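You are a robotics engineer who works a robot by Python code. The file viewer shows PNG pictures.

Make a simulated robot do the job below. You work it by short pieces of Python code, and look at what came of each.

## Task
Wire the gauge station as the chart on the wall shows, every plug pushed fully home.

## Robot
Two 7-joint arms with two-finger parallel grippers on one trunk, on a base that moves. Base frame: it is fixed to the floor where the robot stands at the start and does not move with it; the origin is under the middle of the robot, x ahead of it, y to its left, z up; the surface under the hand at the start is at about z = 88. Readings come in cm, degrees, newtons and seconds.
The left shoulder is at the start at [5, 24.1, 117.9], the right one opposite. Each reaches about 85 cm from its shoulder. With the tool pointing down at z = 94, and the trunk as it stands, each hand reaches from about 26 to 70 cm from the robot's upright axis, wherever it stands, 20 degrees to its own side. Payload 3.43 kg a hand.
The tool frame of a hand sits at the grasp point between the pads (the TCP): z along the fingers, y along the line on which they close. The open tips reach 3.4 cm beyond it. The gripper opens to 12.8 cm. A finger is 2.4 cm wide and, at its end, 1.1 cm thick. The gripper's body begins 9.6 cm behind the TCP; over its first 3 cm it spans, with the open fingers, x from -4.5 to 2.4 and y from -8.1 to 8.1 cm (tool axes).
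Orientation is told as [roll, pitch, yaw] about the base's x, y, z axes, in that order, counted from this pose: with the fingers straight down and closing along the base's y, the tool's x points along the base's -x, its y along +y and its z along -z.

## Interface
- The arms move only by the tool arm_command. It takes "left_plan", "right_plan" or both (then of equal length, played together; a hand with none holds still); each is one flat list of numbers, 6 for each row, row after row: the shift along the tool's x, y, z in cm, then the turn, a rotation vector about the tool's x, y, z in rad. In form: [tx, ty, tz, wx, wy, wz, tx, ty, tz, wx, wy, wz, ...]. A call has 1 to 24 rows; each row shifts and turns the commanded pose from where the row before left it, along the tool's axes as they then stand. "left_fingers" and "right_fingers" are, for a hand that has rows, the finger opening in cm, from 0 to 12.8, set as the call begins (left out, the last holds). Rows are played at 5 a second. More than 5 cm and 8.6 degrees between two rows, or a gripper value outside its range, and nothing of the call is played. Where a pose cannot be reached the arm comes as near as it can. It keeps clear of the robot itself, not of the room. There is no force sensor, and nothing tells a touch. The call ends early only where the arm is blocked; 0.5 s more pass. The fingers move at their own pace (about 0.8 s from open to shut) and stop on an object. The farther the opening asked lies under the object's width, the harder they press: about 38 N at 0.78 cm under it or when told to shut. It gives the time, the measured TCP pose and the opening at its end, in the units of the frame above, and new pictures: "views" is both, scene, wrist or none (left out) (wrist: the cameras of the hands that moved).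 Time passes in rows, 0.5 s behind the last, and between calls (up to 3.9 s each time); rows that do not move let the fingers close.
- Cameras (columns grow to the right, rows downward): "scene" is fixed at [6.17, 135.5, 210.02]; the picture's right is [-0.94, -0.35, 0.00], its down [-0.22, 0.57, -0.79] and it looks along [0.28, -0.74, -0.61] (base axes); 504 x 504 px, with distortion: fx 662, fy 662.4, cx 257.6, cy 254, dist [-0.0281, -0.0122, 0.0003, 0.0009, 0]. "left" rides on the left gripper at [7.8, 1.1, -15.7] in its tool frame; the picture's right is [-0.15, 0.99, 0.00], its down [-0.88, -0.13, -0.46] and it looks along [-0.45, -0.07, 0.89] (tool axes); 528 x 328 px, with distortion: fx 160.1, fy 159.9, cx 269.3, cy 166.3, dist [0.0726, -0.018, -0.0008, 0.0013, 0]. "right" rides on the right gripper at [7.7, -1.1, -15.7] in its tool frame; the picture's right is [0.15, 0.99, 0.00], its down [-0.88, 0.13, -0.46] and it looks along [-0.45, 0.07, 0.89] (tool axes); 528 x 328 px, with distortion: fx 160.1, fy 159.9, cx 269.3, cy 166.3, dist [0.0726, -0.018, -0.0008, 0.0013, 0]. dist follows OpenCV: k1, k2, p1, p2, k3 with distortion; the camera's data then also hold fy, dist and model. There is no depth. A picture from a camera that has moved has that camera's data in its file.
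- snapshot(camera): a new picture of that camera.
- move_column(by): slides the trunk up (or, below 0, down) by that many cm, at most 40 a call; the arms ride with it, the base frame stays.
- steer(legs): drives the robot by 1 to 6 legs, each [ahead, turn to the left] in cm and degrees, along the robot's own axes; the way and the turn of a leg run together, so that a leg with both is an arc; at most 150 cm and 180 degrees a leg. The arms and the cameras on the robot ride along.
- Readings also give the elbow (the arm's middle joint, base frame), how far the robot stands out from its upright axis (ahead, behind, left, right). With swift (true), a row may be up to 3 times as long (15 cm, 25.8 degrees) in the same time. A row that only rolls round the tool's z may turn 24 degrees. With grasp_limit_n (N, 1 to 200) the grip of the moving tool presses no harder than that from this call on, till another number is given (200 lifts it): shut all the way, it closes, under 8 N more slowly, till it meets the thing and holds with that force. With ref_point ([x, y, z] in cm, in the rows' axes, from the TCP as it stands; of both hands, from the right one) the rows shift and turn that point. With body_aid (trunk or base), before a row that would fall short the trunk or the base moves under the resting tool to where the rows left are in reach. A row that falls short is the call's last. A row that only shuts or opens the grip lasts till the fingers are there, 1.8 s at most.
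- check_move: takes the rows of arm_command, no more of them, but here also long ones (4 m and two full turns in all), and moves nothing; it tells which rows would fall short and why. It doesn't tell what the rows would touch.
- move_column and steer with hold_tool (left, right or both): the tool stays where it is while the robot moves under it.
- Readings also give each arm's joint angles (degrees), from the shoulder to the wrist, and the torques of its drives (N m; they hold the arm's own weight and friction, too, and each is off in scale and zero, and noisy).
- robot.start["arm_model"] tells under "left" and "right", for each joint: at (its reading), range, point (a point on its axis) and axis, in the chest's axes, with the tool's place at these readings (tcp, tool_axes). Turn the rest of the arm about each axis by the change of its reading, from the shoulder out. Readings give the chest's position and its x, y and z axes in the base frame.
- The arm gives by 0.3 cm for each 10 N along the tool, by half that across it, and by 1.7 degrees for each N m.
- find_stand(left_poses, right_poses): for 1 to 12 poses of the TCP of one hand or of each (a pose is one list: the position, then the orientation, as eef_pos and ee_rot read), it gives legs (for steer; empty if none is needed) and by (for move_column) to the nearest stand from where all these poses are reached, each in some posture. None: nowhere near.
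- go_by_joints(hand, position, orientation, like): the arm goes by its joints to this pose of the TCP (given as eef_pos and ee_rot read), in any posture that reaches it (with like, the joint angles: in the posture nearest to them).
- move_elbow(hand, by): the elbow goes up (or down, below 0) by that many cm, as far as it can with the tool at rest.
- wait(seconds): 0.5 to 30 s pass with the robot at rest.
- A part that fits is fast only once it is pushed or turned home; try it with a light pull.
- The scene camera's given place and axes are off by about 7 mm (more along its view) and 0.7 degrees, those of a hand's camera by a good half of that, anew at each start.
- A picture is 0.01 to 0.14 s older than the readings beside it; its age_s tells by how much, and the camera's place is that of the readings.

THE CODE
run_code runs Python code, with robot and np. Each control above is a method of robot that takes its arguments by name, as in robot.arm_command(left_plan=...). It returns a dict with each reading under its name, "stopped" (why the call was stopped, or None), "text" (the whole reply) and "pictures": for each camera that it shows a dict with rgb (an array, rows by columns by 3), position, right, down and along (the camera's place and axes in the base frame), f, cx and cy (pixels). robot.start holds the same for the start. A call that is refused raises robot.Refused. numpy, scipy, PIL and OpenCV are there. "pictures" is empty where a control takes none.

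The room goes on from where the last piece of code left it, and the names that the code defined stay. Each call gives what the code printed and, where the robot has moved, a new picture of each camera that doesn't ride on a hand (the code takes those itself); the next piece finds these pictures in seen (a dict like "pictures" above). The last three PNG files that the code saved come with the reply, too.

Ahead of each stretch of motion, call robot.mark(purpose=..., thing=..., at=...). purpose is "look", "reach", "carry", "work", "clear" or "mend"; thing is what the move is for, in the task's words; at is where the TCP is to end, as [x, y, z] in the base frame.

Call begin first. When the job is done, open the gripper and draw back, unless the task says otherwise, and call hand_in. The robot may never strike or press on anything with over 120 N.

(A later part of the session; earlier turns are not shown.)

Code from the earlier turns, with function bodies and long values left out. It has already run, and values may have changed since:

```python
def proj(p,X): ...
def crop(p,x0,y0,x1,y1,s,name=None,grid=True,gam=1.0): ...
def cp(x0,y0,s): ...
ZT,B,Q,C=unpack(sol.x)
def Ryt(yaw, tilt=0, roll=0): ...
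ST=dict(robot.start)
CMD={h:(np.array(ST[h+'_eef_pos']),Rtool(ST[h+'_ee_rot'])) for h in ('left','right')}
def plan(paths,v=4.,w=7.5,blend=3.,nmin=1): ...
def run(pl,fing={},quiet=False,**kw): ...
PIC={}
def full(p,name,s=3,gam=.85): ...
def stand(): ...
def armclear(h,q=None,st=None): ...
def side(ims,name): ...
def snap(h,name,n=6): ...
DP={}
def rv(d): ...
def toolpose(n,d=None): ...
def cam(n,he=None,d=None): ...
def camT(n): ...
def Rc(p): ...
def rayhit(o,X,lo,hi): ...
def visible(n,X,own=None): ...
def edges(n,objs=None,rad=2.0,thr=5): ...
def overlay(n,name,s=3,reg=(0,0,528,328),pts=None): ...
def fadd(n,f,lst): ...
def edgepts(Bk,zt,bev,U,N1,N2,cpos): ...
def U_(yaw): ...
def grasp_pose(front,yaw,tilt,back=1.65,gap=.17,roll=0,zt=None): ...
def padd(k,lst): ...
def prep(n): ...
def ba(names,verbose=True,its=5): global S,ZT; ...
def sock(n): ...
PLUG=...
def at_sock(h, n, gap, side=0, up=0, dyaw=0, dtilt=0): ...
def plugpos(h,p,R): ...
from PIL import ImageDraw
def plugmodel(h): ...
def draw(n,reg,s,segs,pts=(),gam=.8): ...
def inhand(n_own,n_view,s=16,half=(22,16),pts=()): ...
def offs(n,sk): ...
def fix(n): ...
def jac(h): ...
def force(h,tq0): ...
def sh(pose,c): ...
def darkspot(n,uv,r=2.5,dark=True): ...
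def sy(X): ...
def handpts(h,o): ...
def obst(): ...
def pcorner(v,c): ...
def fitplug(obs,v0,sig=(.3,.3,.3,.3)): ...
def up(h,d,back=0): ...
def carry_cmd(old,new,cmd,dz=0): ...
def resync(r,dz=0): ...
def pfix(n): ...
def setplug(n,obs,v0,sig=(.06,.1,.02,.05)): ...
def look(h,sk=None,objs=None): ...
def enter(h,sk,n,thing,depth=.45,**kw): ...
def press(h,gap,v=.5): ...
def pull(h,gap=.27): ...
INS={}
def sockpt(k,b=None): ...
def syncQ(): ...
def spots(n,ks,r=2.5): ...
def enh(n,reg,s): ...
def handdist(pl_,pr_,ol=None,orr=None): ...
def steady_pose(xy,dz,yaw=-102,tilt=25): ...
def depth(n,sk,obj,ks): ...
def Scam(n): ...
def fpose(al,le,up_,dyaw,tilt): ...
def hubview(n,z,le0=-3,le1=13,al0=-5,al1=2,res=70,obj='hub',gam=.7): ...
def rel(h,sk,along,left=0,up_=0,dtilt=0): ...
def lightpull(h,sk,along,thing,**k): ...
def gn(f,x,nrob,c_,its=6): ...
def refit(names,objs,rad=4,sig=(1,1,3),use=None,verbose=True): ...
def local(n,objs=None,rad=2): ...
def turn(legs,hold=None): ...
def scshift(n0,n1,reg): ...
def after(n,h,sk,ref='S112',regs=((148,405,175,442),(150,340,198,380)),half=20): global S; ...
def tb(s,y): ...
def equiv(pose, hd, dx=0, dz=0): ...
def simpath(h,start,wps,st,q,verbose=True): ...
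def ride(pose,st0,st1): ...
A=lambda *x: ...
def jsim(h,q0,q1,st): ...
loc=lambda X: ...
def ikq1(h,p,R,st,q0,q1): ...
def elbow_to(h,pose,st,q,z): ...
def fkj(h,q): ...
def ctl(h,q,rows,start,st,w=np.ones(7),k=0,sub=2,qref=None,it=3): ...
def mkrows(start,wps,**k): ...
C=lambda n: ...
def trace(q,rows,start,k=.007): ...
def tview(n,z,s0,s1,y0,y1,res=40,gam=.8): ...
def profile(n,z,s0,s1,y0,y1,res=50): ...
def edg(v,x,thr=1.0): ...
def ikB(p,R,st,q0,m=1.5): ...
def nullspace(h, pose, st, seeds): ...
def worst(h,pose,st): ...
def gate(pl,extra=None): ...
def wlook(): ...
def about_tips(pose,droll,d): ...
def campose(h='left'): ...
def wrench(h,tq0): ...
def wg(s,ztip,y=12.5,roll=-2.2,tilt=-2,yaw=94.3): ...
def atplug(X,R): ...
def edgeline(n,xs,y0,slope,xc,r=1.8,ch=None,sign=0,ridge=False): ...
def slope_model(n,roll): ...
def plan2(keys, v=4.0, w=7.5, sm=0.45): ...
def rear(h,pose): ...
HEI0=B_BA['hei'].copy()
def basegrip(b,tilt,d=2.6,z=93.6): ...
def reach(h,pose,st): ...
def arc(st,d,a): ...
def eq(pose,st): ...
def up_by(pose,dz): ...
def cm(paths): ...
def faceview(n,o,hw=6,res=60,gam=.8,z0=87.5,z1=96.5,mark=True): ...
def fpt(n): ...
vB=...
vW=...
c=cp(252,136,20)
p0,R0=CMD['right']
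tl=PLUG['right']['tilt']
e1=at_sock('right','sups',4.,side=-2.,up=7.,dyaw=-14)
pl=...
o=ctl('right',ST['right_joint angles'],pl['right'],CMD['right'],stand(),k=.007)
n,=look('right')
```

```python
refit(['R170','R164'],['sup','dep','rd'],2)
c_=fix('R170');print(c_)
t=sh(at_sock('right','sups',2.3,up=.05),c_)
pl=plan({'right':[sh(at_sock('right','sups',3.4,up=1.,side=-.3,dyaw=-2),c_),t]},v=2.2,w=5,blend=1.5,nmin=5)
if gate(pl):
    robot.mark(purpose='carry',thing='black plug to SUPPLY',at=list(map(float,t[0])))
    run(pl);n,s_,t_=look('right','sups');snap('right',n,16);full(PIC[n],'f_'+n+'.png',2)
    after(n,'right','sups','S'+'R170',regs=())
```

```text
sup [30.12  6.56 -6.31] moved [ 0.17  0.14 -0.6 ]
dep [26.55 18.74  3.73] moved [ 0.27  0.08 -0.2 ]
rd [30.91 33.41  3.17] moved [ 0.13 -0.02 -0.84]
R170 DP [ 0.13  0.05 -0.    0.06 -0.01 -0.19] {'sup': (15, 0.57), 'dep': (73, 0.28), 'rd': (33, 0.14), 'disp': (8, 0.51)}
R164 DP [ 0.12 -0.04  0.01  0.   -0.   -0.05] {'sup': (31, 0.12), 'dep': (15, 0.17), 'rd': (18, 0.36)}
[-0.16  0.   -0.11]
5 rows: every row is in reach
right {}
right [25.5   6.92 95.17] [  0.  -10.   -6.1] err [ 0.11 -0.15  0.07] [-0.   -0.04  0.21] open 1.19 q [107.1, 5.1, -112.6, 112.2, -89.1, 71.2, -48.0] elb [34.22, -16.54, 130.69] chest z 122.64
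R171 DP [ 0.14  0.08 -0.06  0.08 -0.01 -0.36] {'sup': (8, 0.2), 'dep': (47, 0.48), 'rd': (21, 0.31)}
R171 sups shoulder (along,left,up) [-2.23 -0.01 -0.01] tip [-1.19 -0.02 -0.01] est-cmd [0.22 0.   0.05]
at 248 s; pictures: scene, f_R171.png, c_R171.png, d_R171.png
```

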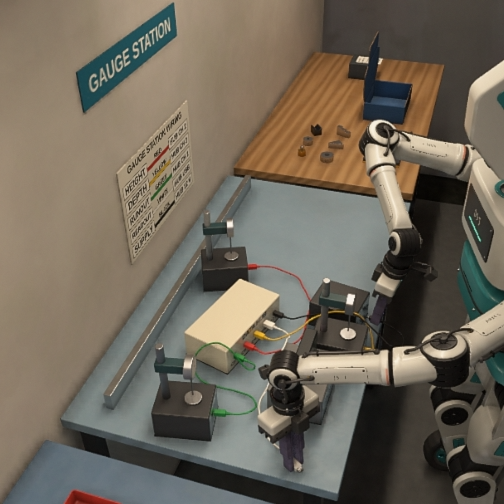

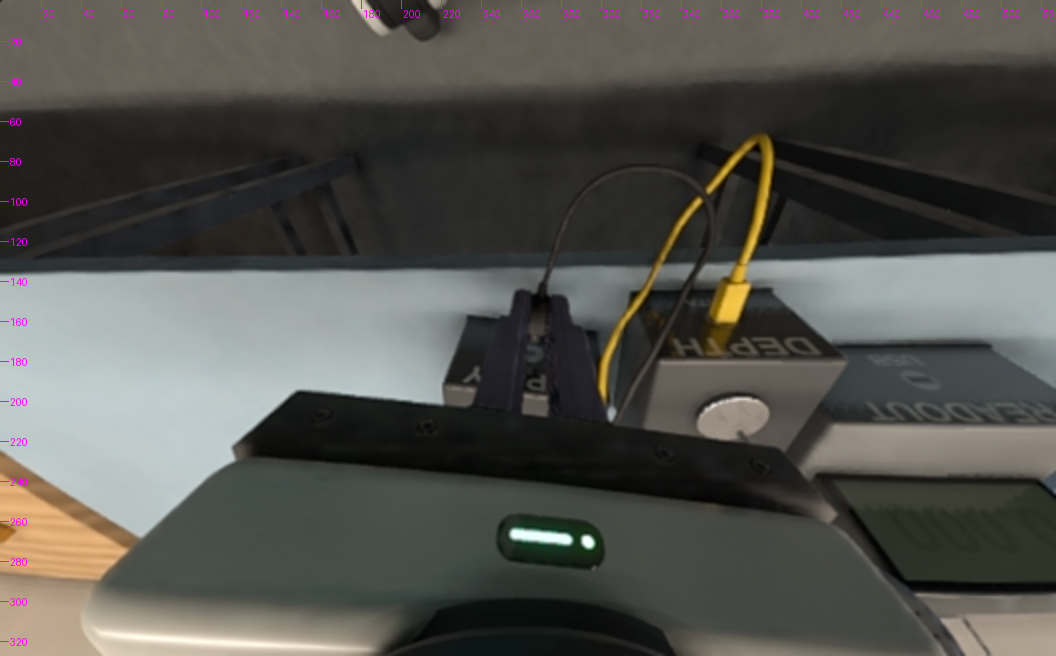

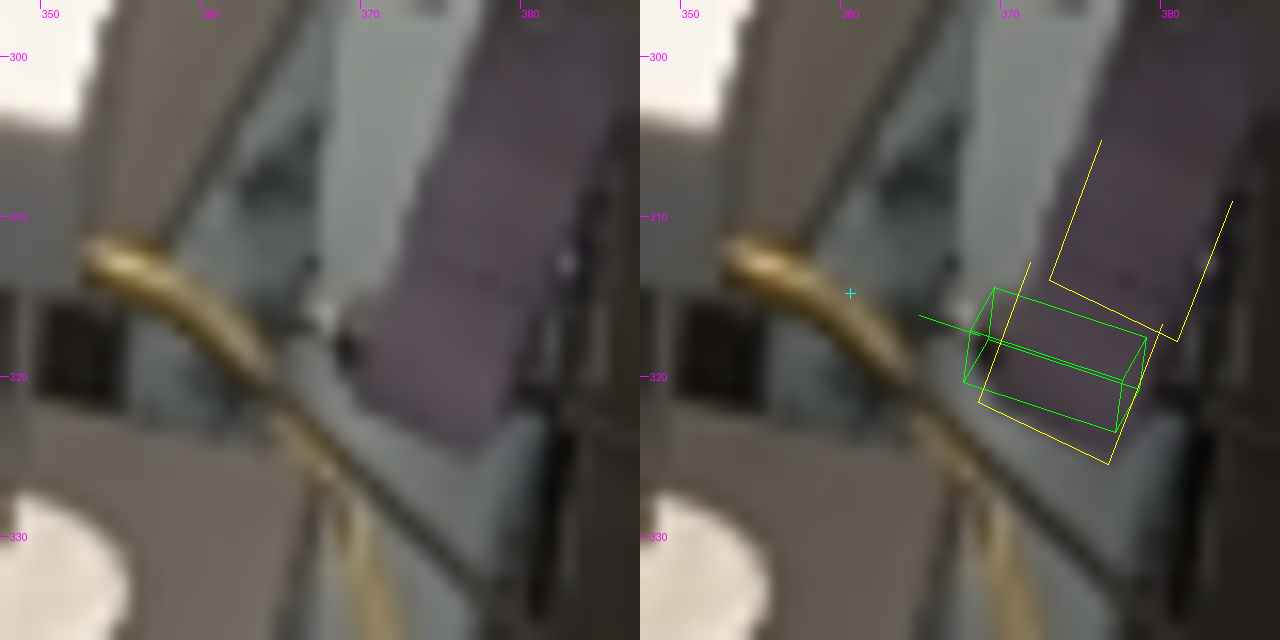

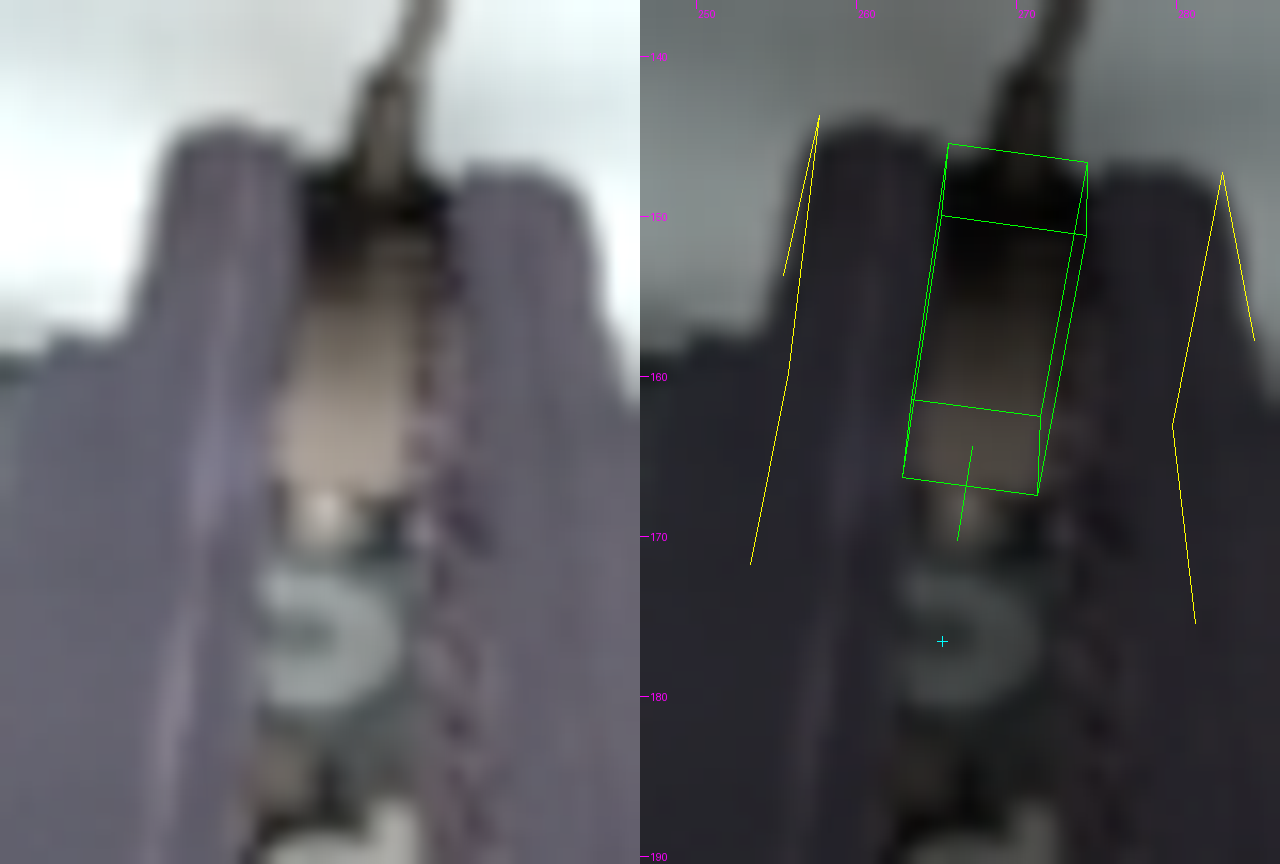

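```python
n,F,t_=enter('right','sups','R171','black plug into SUPPLY',.55,up=.03,side=-.02)
side([enh(n,(246,140,286,194),16),inhand(n,n,16,(20,27),[sock('sups')[0]])],'d_'+n+'.png');snap('scene','S'+n,10)
```

```text
right [26.75  6.79 95.22] [-0.4 -9.6 -6.2] err [-0.37 -0.08  0.08] [-0.35  0.4   0.04] open 1.19 q [106.8, 6.8, -112.9, 111.0, -88.8, 71.1, -51.1] elb [34.79, -17.18, 130.82] chest z 122.59
force [ 5.23  0.05 -1.25] 5.19290169468616
R172 DP [ 0.19  0.09 -0.06  0.05 -0.   -0.19] {'sup': (15, 0.16), 'dep': (52, 0.5), 'rd': (16, 0.18)}
R172 sups shoulder (along,left,up) [-0.89 -0.05 -0.05] tip [ 0.16 -0.05 -0.05] est-cmd [-0.17 -0.03 -0.03]
at 249 s; pictures: scene, d_R172.png
```

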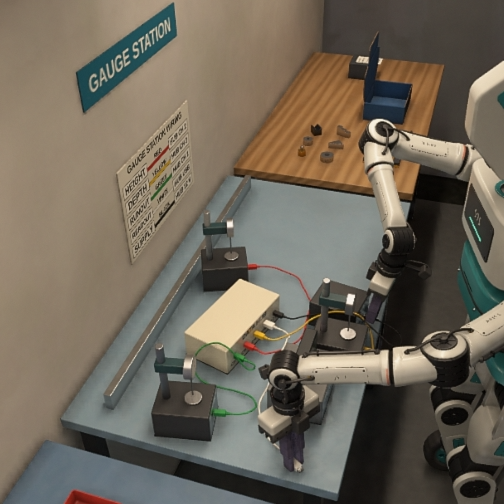

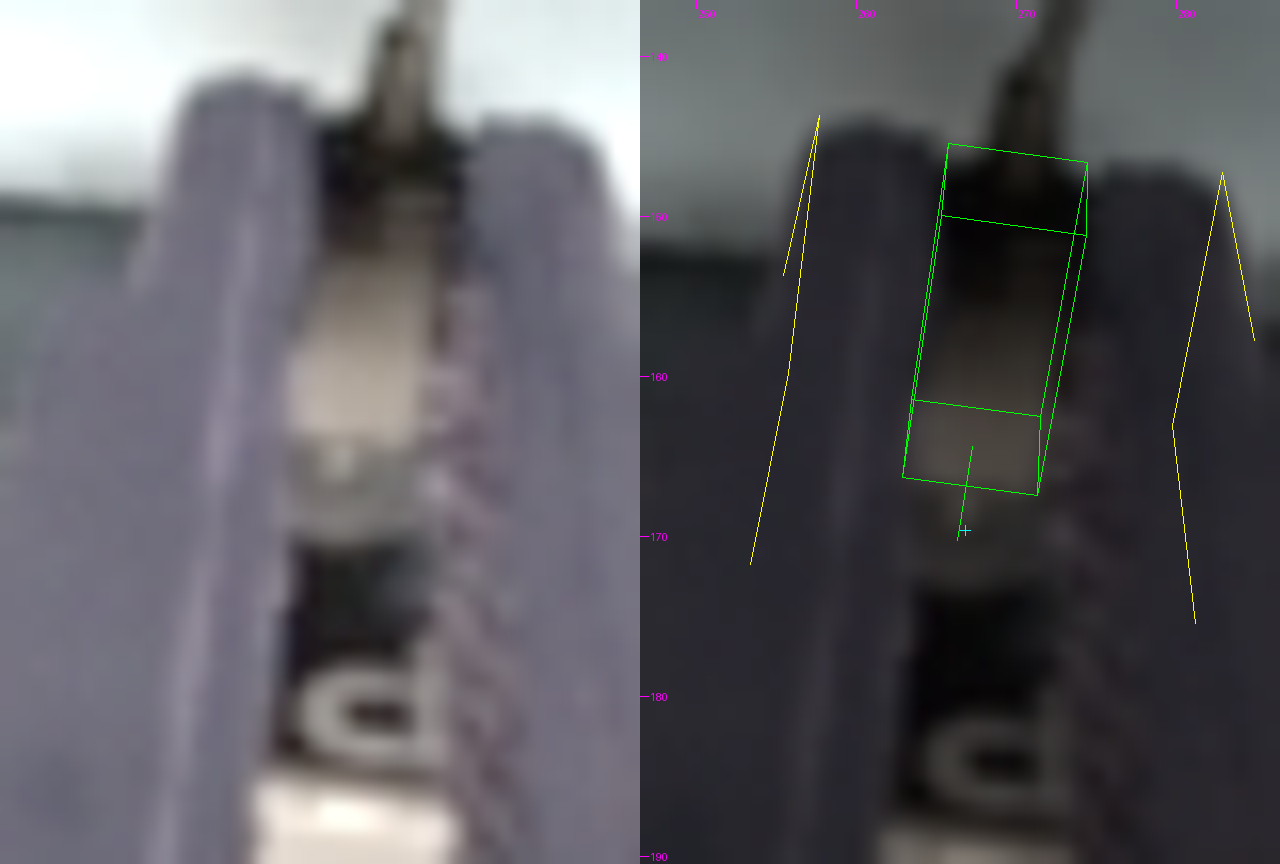

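```python
sk,c_,kw,thing=INS['right'];INS['right']=(sk,c_,dict(up=.02,dtilt=.4),thing)
n,F,s_=press('right',.08)
print('advance',fpt(n)-fpt('R172'));snap('scene','S'+n,10);print(scshift('SR172','S'+n,(330,278,368,298)))
side([enh('R172',(246,140,286,194),16),enh(n,(246,140,286,194),16)],'d_'+n+'.png')
```

```text
right [26.97  6.72 95.02] [-0.3 -9.7 -6.2] err [-0.54 -0.13 -0.1 ] [-0.22  0.69  0.05] open 1.19 q [106.8, 7.0, -113.0, 110.9, -88.9, 71.0, -51.3] elb [35.09, -17.8, 130.97] chest z 122.59
force [9.17 1.7  0.19] 8.92342334686172
R173 DP [ 0.19  0.13 -0.04  0.04  0.01 -0.16] {'sup': (16, 0.2), 'dep': (49, 0.29), 'rd': (24, 0.15)}
R173 sups shoulder (along,left,up) [-0.68 -0.05 -0.08] tip [ 0.37 -0.06 -0.08] est-cmd [-0.38 -0.05 -0.05]
advance [ 0.23 -0.06 -0.2 ]
(array([-0.09, -0.02]), 0.994)
at 250 s; pictures: scene, d_R173.png
```

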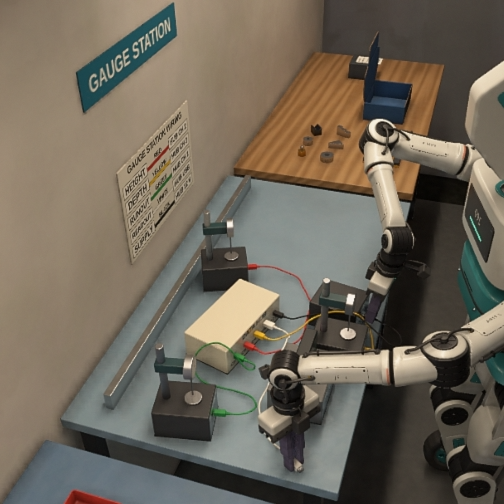

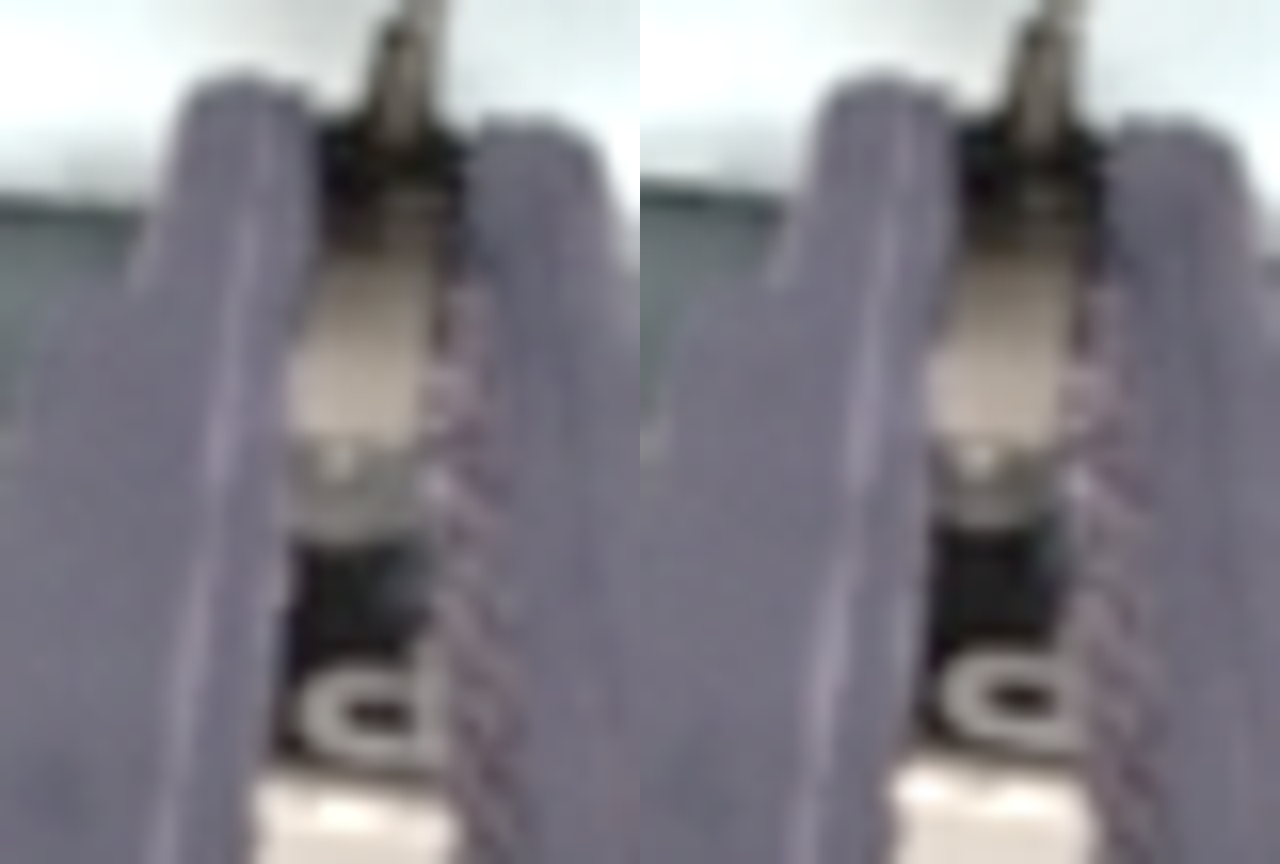

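```python
sk,c_,kw,thing=INS['right'];INS['right']=(sk,c_,dict(up=-.05,dtilt=1.),thing)
n,F,s_=press('right',-.95)
print('advance',fpt(n)-fpt('R173'));snap('scene','S'+n,10);print(scshift('SR172','S'+n,(330,276,352,290)))
side([enh('R173',(246,140,286,194),16),enh(n,(246,140,286,194),16)],'d_'+n+'.png')
```

```text
right [27.4   6.69 95.13] [-0.5 -9.5 -5.9] err [-1.1  -0.05  0.11] [-0.33  1.51  0.32] open 1.19 q [106.6, 7.6, -113.2, 110.0, -88.4, 71.0, -53.2] elb [35.05, -18.0, 130.61] chest z 122.48
force [18.08  2.96 -2.12] 17.64723469604989
R174 DP [ 0.24  0.09 -0.05  0.09 -0.06 -0.24] {'sup': (19, 0.32), 'dep': (45, 0.49), 'rd': (17, 0.53)}
R174 sups shoulder (along,left,up) [-0.23 -0.06 -0.09] tip [ 0.81 -0.05 -0.1 ] est-cmd [-0.96 -0.05  0.  ]
advance [ 0.42 -0.03  0.1 ]
(array([-0.02, -0.  ]), 1.0)
at 251 s; pictures: scene, d_R174.png
```

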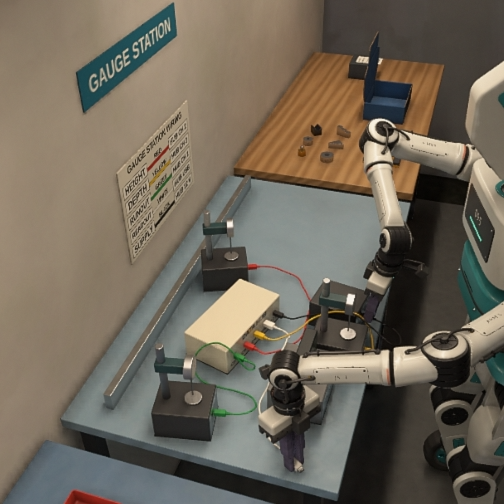

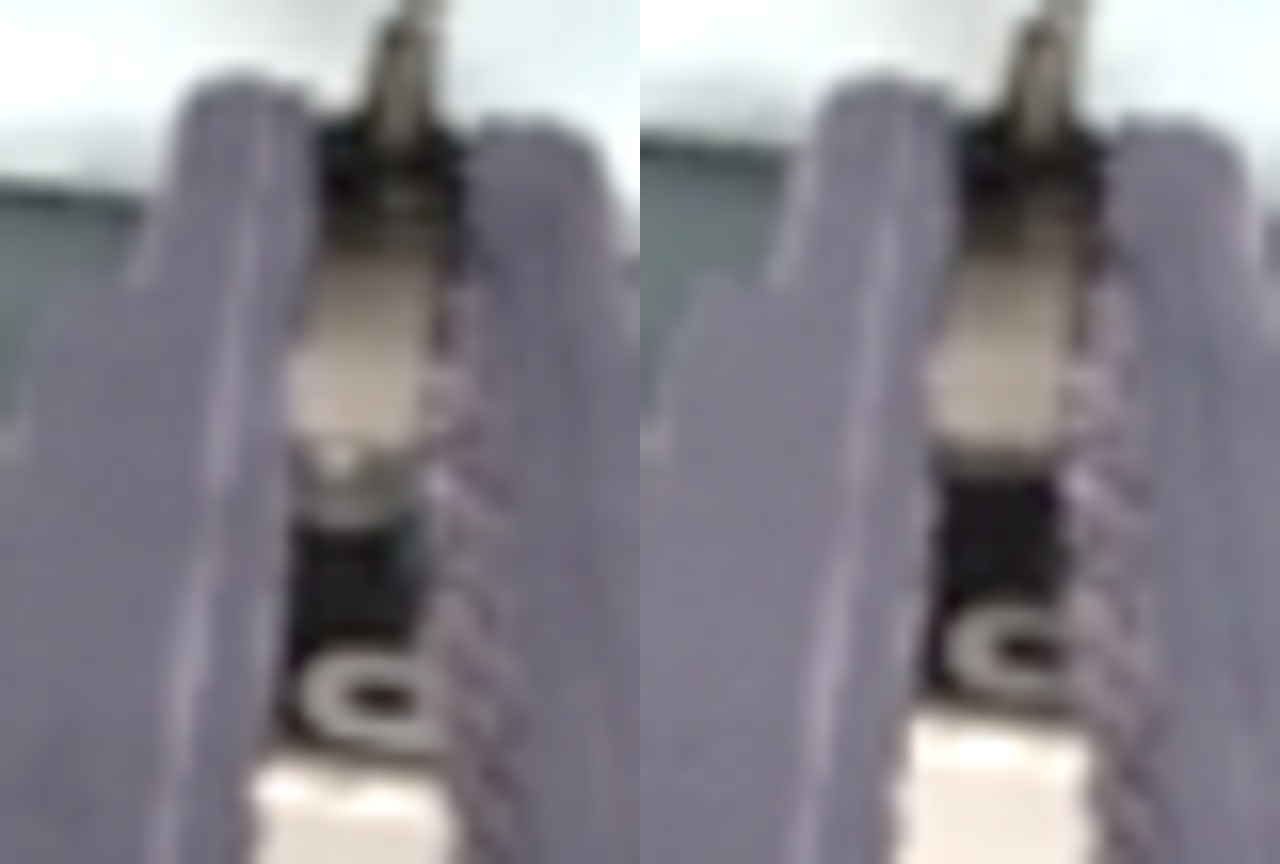

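```python
sk,c_,kw,thing=INS['right'];INS['right']=(sk,c_,dict(up=-.12,dtilt=1.6),thing)
n,F,s_=press('right',-1.2)
print('advance',fpt(n)-fpt('R174'));snap('scene','S'+n,10);print(scshift('SR172','S'+n,(330,276,352,290)))
snap('right',n,16)
side([enh('R174',(246,140,286,194),16),enh(n,(246,140,286,194),16)],'d_'+n+'.png')
def prof_(n,x0=265,x1=269): 
    a=PIC[n]['f32'].mean(2);return np.round(a[160:194,x0:x1].mean(1)).astype(int)
for k in ('R171','R172','R173','R174',n): print(k,prof_(k).tolist())
```

```text
right [27.39  6.68 95.11] [-0.4 -9.7 -6.1] err [-1.33 -0.03  0.18] [-0.19  1.89  0.13] open 1.19 q [106.7, 7.6, -113.3, 110.3, -88.8, 70.9, -52.7] elb [35.05, -18.0, 130.61] chest z 122.48
force [22.03  0.26 -2.58] 21.866244468271905
R175 DP [ 0.23  0.08 -0.03  0.09 -0.02 -0.21] {'sup': (19, 0.25), 'dep': (50, 0.45), 'rd': (14, 0.38)}
R175 sups shoulder (along,left,up) [-0.21 -0.05 -0.09] tip [ 0.84 -0.05 -0.1 ] est-cmd [-1.19 -0.04  0.07]
advance [ 0.   -0.01 -0.01]
(array([-0.02, -0.01]), 1.0)
R171 [32, 37, 44, 48, 50, 52, 52, 47, 52, 50, 42, 32, 33, 47, 50, 42, 34, 37, 45, 49, 45, 27, 19, 18, 17, 14, 13, 9, 9, 29, 48, 28, 21, 41]
R172 [31, 37, 44, 48, 50, 52, 52, 39, 35, 31, 25, 27, 29, 22, 8, 4, 3, 3, 3, 3, 3, 9, 28, 32, 27, 32, 34, 21, 25, 54, 90, 94, 77, 74]
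R173 [28, 35, 41, 45, 47, 49, 48, 37, 35, 25, 18, 20, 18, 5, 2, 3, 3, 3, 3, 2, 8, 27, 29, 25, 29, 28, 14, 25, 51, 74, 84, 72, 70, 70]
R174 [30, 36, 41, 43, 42, 43, 41, 28, 14, 9, 3, 3, 3, 2, 2, 3, 2, 4, 16, 23, 23, 25, 20, 12, 22, 53, 91, 92, 77, 75, 75, 75, 76, 77]
R175 [28, 33, 38, 40, 39, 40, 39, 25, 13, 8, 3, 2, 2, 2, 2, 2, 2, 3, 13, 20, 20, 22, 18, 10, 18, 49, 87, 87, 73, 70, 71, 71, 72, 72]
at 252 s; pictures: scene, d_R175.png
```

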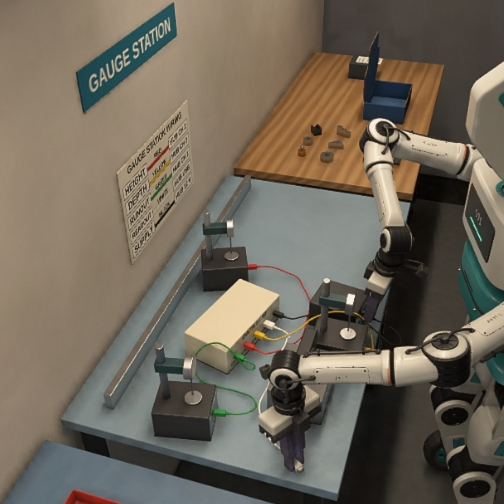

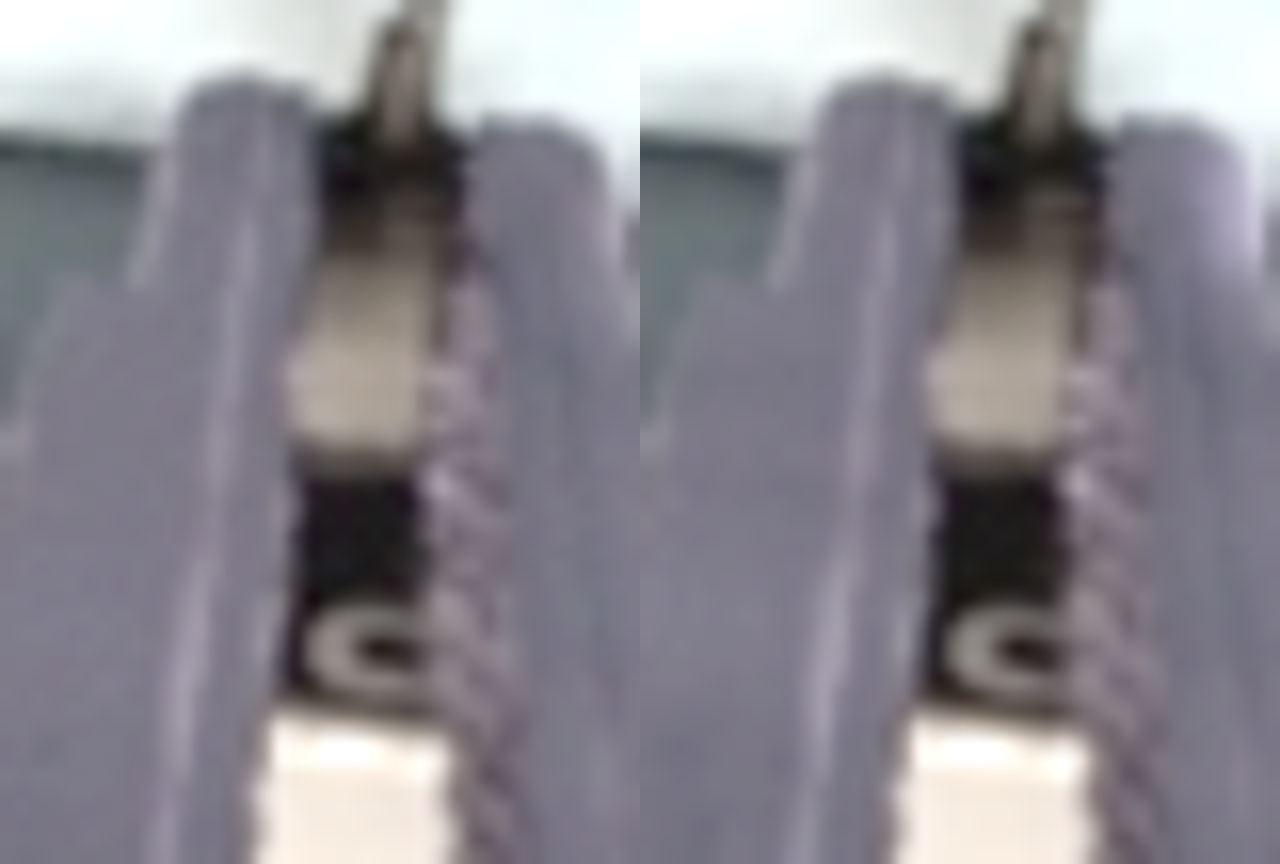

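```python
n=lightpull('right','sups',-1.68,'black plug in SUPPLY',up_=.1,dtilt=-1.6)
local(n);offs(n,'sups');print('moved',fpt(n)-fpt('R175'));print(prof_(n).tolist())
side([enh('R175',(246,140,286,194),16),enh(n,(246,140,286,194),16)],'d_'+n+'.png')
```

```text
right [27.36  6.71 95.09] [ -0.3 -10.3  -6.3] err [ 0.22 -0.18 -0.  ] [-0.33 -0.3  -0.05] open 1.19 q [106.7, 6.9, -113.1, 110.6, -89.3, 71.5, -51.2] elb [35.03, -17.59, 130.64] chest z 122.66
force [-4.38  3.93  0.2 ] -4.7871185954690265
R176 DP [ 0.18  0.1  -0.07  0.07 -0.04 -0.21] {'sup': (19, 0.3), 'dep': (49, 0.45), 'rd': (18, 0.43)}
R176 sups shoulder (along,left,up) [-0.23 -0.06 -0.09] tip [ 0.82 -0.06 -0.08] est-cmd [ 0.48 -0.05 -0.02]
moved [0.   0.02 0.  ]
[29, 34, 39, 40, 39, 41, 39, 25, 11, 7, 3, 2, 2, 2, 2, 2, 2, 2, 9, 18, 19, 21, 22, 13, 15, 38, 73, 81, 73, 69, 70, 70, 71, 72]
at 253 s; pictures: scene, d_R176.png
```

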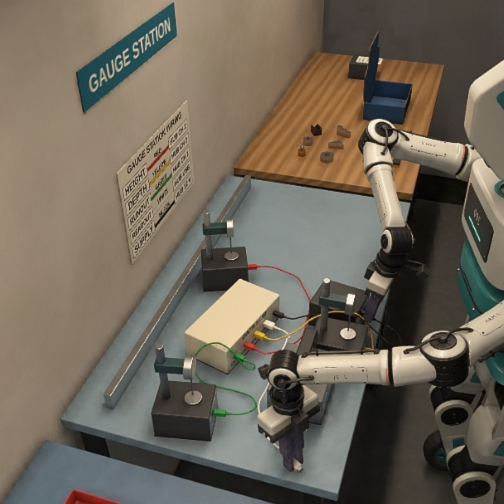

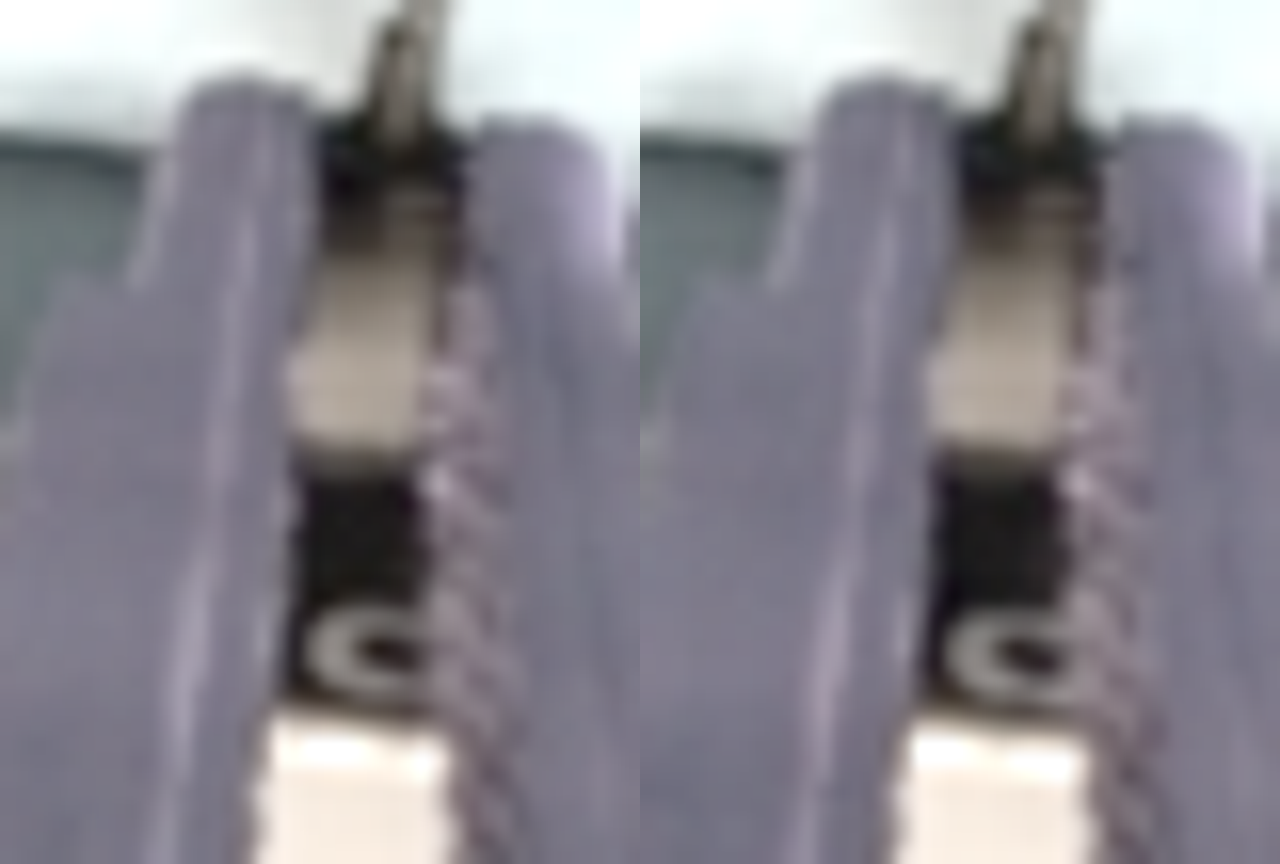

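```python
robot.mark(purpose='clear',thing='black plug in SUPPLY',at=list(map(float,CMD['right'][0])))
run({'right':[CMD['right']]*2},{'right':4.2});n,=look('right');snap('right',n,24)
offs(n,'sups')
im=enh(n,(240,138,296,194),16)
q=cam(n);t,R=toolpose('R176');Fw=t+R@PLUG['right']['F'];yw=sock('sups')[1]
im2=im.copy();d=ImageDraw.Draw(im2);T=lambda u:((u[0]+.5-240)*16,(u[1]+.5-138)*16)
for g,col in ((0,(0,255,0)),(.25,(255,0,0))):
    P=[Fw+g*U_(yw)+.98*(np.cos(a)*U_(yw+90)+np.array([0,0,np.sin(a)])) for a in np.linspace(0,2*np.pi,40)]
    d.line([T(u) for u in proj(q,np.array(P))],fill=col)
for a_,b_ in plugmodel('right'): d.line([T(proj(q,t+R@np.array(a_))[0]),T(proj(q,t+R@np.array(b_))[0])],fill=(0,255,255))
side([im,im2],'ring.png')
```

```text
right [27.16  6.91 95.07] [ 0.1 -9.8 -6.2] err [ 0.02  0.02 -0.02] [0.12 0.15 0.12] open 4.23 q [106.6, 6.9, -112.9, 110.7, -89.3, 71.2, -51.2] elb [35.03, -17.59, 130.64] chest z 122.63
R177 DP [ 0.15 -0.06  0.01  0.02 -0.04 -0.19] {'sup': (8, 0.34), 'dep': (43, 0.32), 'rd': (23, 0.2)}
R177 sups shoulder (along,left,up) [-0.55  0.08 -0.03] tip [ 0.5   0.08 -0.04] est-cmd [0.16 0.08 0.03]
at 254 s; pictures: scene, ring.png
```

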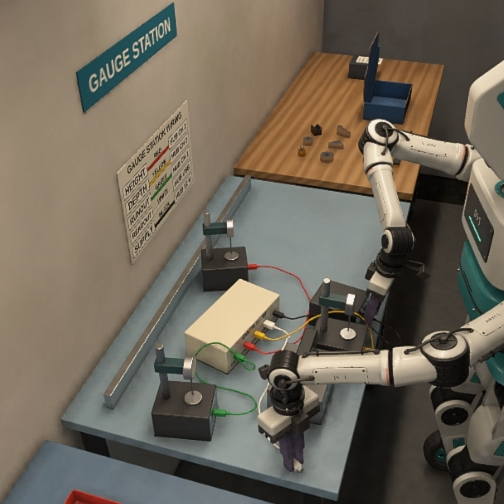

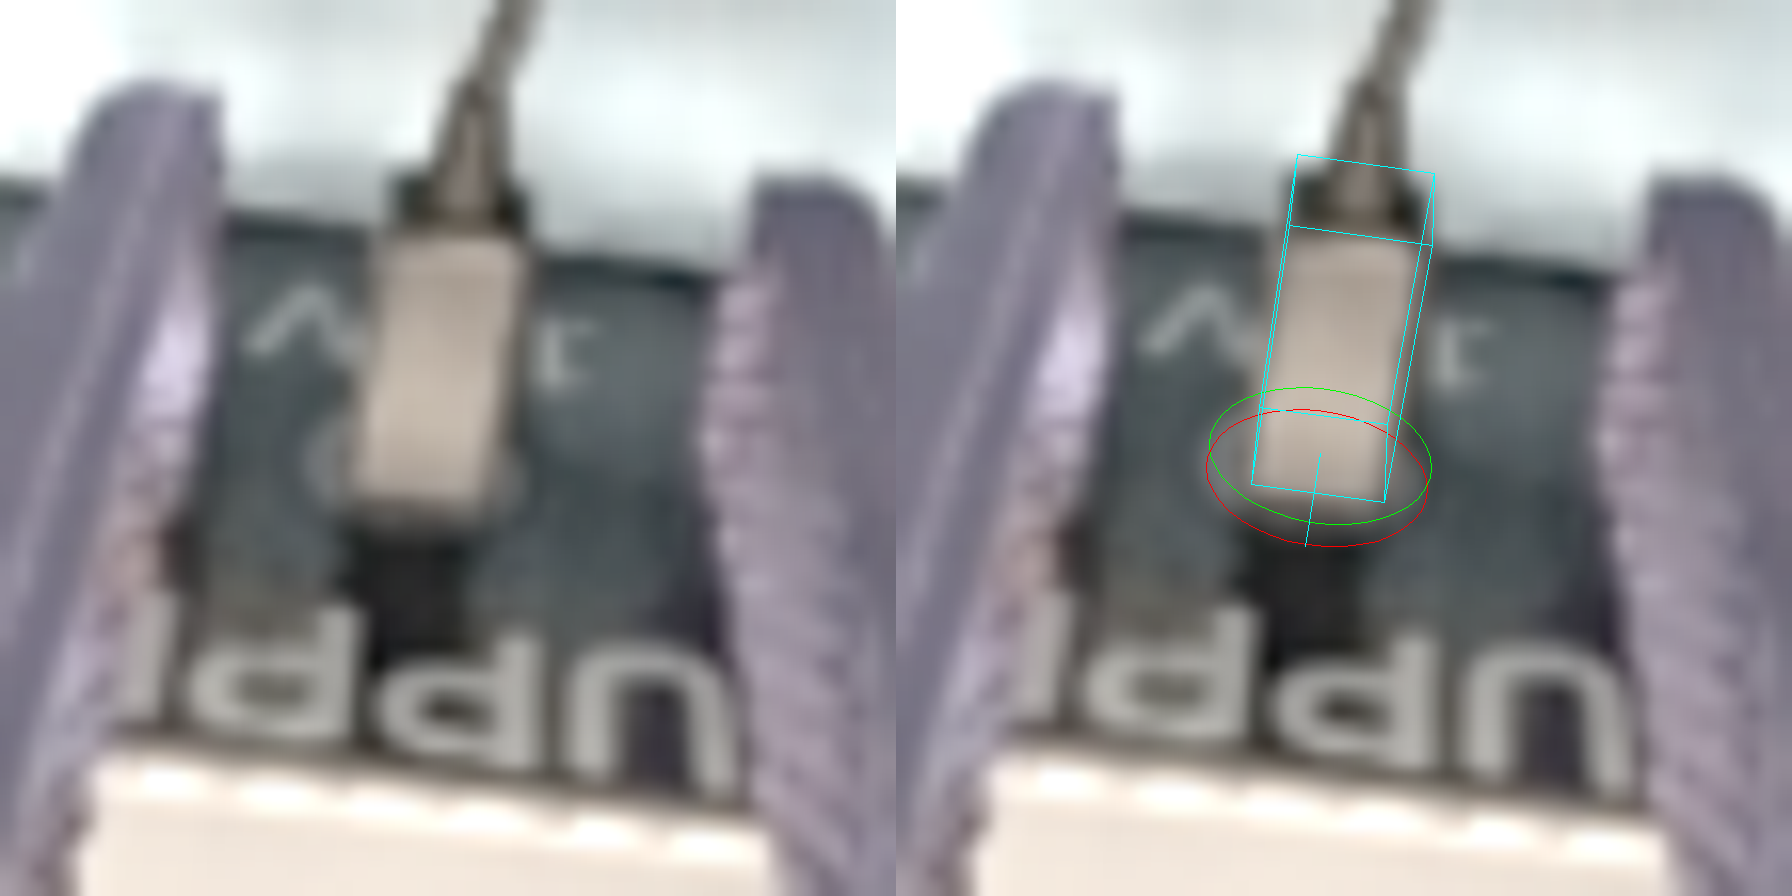

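```python
p0,R0=CMD['right'];e=(np.array([36.,2.,105.]),Ryt(5,10))
pl=plan({'right':[(p0+R0@[0,0,-9],R0),e]},v=3.4,w=7,blend=2.5)
if gate(pl,{'right':[up_by(basegrip(HEI0,45),5),basegrip(B['hei'],45),basegrip(HEI0,45)]}):
    robot.mark(purpose='clear',thing='black plug in SUPPLY',at=list(map(float,e[0])))
    run(pl);n,=look('right');snap('right',n,24);local(n);full(PIC[n],'f_'+n+'.png',3)
    side([hubview(n,92.52,-3,3,-4.5,1.5,110,'sup',.8),hubview(n,92.46,-3,3,-4.5,1.5,110,'dep',.8)],'hv_'+n+'.png');print(cam(n)['position'])
```

```text
8 rows: every row is in reach
right {('finger', 'sup'): (1.44, 0)}
right [ 36.06   1.71 105.07] [-0.1 -9.9  5.1] err [ 0.06 -0.29  0.07] [-0.11  0.09  0.08] open 4.23 q [114.0, 25.8, -106.1, 109.4, -81.0, 79.6, -83.4] elb [35.11, -27.8, 133.66] chest z 122.44
R178 DP [ 0.18  0.15 -0.08 -0.13 -0.09  0.01] {'sup': (58, 0.57), 'dep': (59, 0.44), 'rd': (27, 0.55), 'hub': (6, 0.36), 'disp': (17, 0.17)}
R178 DP [ 0.19  0.15 -0.08 -0.13 -0.09  0.01] {'sup': (55, 0.55), 'dep': (60, 0.44), 'rd': (27, 0.57), 'hub': (6, 0.36), 'disp': (17, 0.17)}
[ 25.64   0.08 119.66]
at 256 s; pictures: scene, f_R178.png, hv_R178.png
```

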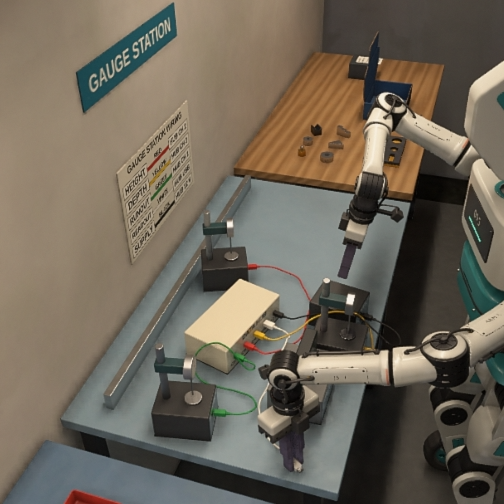

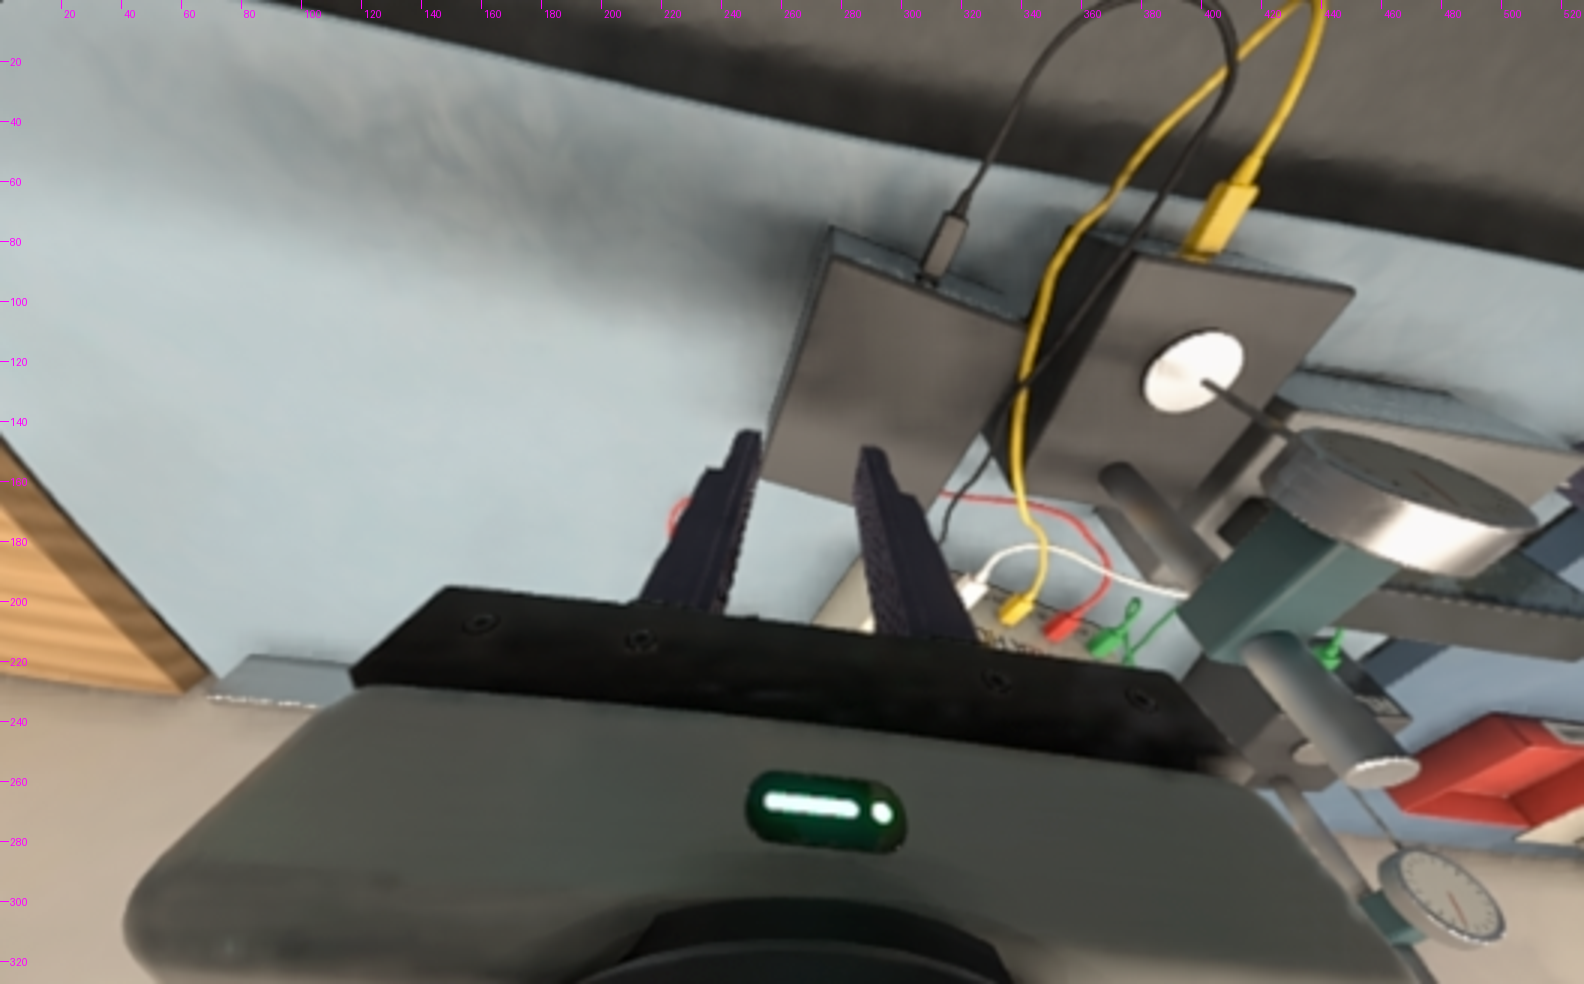

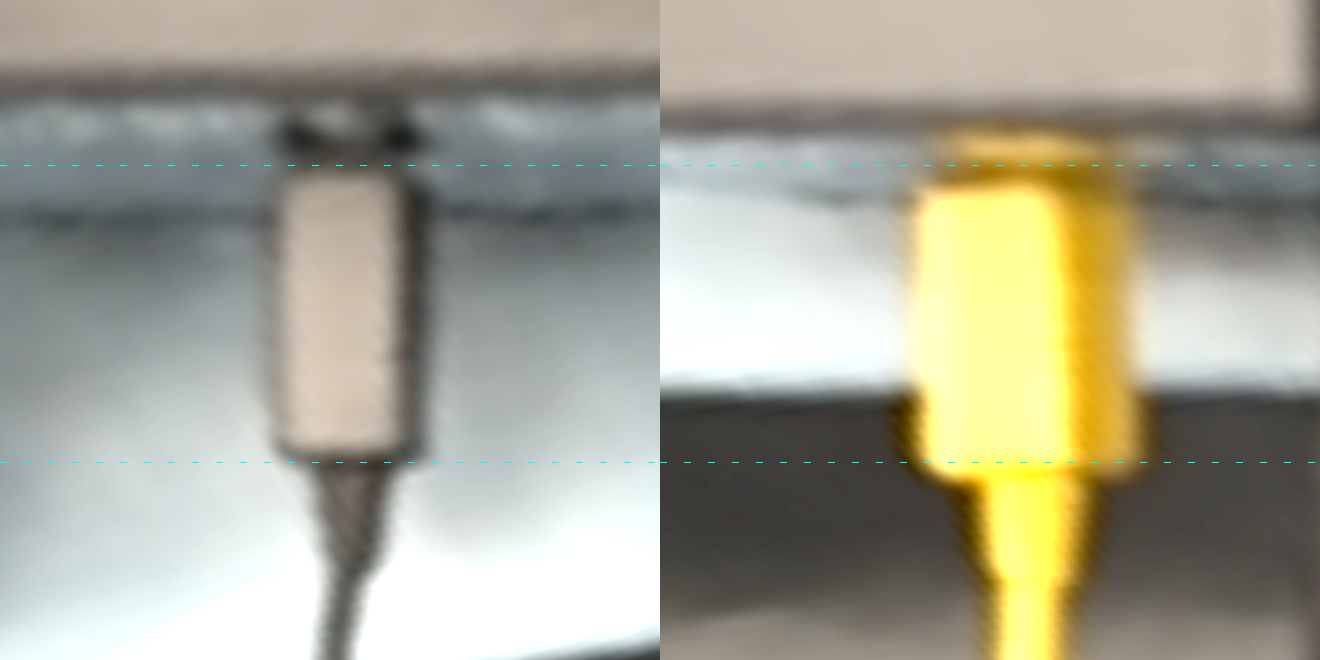

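```python
refit(['R178','R177','R171','L165'],['rd'],2)
p0,R0=CMD['left'];tl=PLUG['left']['tilt']
e1=at_sock('left','rds',4.,side=.5,up=9.,dyaw=14);print(e1[0],Q['rds'])
pl=plan({'left':[(p0+[1.2,-2,9],R0),(np.array([34,42,120.]),Ryt(108,tl)),(np.array([26,35.5,119.]),Ryt(58,tl)),e1]},v=3.6,w=8,blend=5)
ok=gate(pl) if len(pl['left'])<=24 else None
print(len(pl['left']),cm({'left':pl['left'][::2]+[e1,at_sock('left','rds',2.2),at_sock('left','rds',-1.2)]}))
o=ctl('left',ST['left_joint angles'],pl['left'],CMD['left'],stand(),k=.007)
for q,e in o[::4]+[o[-1]]: print(np.round(q),np.round(e),armclear('left',q,stand()))
print([round(float(np.linalg.norm(rear('left',p)-[50.2,18.5,92])),1) for p in pl['left']])
```

```text
rd [30.87 33.42  3.69] moved [ 0.09 -0.01 -0.32]
R178 DP [ 0.2   0.15 -0.07 -0.09 -0.07  0.11] {'sup': (53, 0.55), 'dep': (58, 0.43), 'rd': (25, 0.42), 'hub': (7, 0.28), 'disp': (17, 0.13)}
R177 DP [ 0.17 -0.07  0.01  0.03 -0.03 -0.07] {'sup': (8, 0.22), 'dep': (43, 0.37), 'rd': (23, 0.25)}
R171 DP [ 0.16  0.06 -0.04  0.09 -0.01 -0.2 ] {'sup': (8, 0.21), 'dep': (47, 0.48), 'rd': (21, 0.34)}
L165 DP [ 0.14 -0.23 -0.01 -0.04 -0.02  0.01] {'dep': (3, 0.57), 'rd': (50, 0.36), 'run': (5, 0.24), 'disp': (6, 0.09)}
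[ 24.78  33.   104.02] [30.87 33.42 91.95]
22 rows: every row is in reach
left {('finger', 'table'): (1.29, 0)}
22 every row is in reach
[ 87.  37. -98.  46.  91. -86. 139.] [  7.  44. 121.] {}
[  98.   38.  -93.   56.   89. -100.  137.] [  7.  44. 126.] {}
[ 108.   35.  -85.   62.   90. -113.  118.] [  7.  43. 131.] {}
[ 109.   42.  -80.   83.   94. -115.  102.] [  4.  45. 130.] {}
[ 103.   50.  -75.  102.   97. -112.   83.] [  0.  47. 128.] {}
[ 88.  56. -76. 115.  88. -98.  57.] [ -2.  48. 122.] {}
[ 87.  57. -76. 115.  87. -97.  54.] [ -3.  48. 122.] {}
[38.4, 37.7, 36.9, 36.3, 35.8, 35.5, 35.6, 36.1, 36.9, 37.4, 37.5, 37.5, 37.5, 37.7, 37.9, 37.6, 36.4, 34.8, 33.4, 32.2, 31.4, 31.0]
at 256 s; pictures: scene
```

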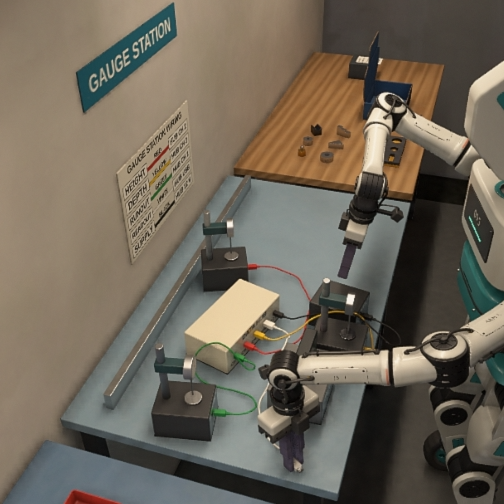

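```python
e0=(np.array([31.,39,117.]),Ryt(88,tl))
pl=plan({'left':[(p0+[1.2,-2,9],R0),e0]},v=3.4,w=8,blend=5)
if gate(pl,{'left':[e1]}):
    robot.mark(purpose='carry',thing='white plug to READOUT',at=list(map(float,e1[0])))
    run(pl);n,=look('left');full(PIC[n],'f_'+n+'.png',2);snap('scene','S'+n,8);crop(PIC['S'+n],200,270,420,460,5,'s_'+n+'.png',gam=.7)
    n2,=look('right');crop(PIC[n2],280,60,528,270,5,'r_'+n2+'.png',gam=.7)
```

```text
12 rows: every row is in reach
left {('finger', 'table'): (1.25, 0)}
left [ 30.98  38.79 117.25] [ 0.4 -7.2 88. ] err [-0.02 -0.21  0.25] [0.15 0.39 0.05] open 1.57 q [114.9, 40.8, -95.0, 80.9, 100.1, -106.6, 106.6] elb [3.12, 43.97, 132.69] chest z 122.45
L179 DP [ 0.02 -0.12 -0.01  0.   -0.01  0.07] {'dep': (39, 1.2), 'rd': (65, 0.87), 'hub': (58, 0.48), 'run': (53, 0.33), 'disp': (31, 0.07)}
R180 DP [ 0.29  0.15 -0.08 -0.09 -0.06  0.15] {'sup': (55, 0.51), 'dep': (59, 0.35), 'rd': (25, 0.31), 'hub': (6, 0.31), 'disp': (17, 0.15)}
at 259 s; pictures: scene, f_L179.png, s_L179.png, r_R180.png
```

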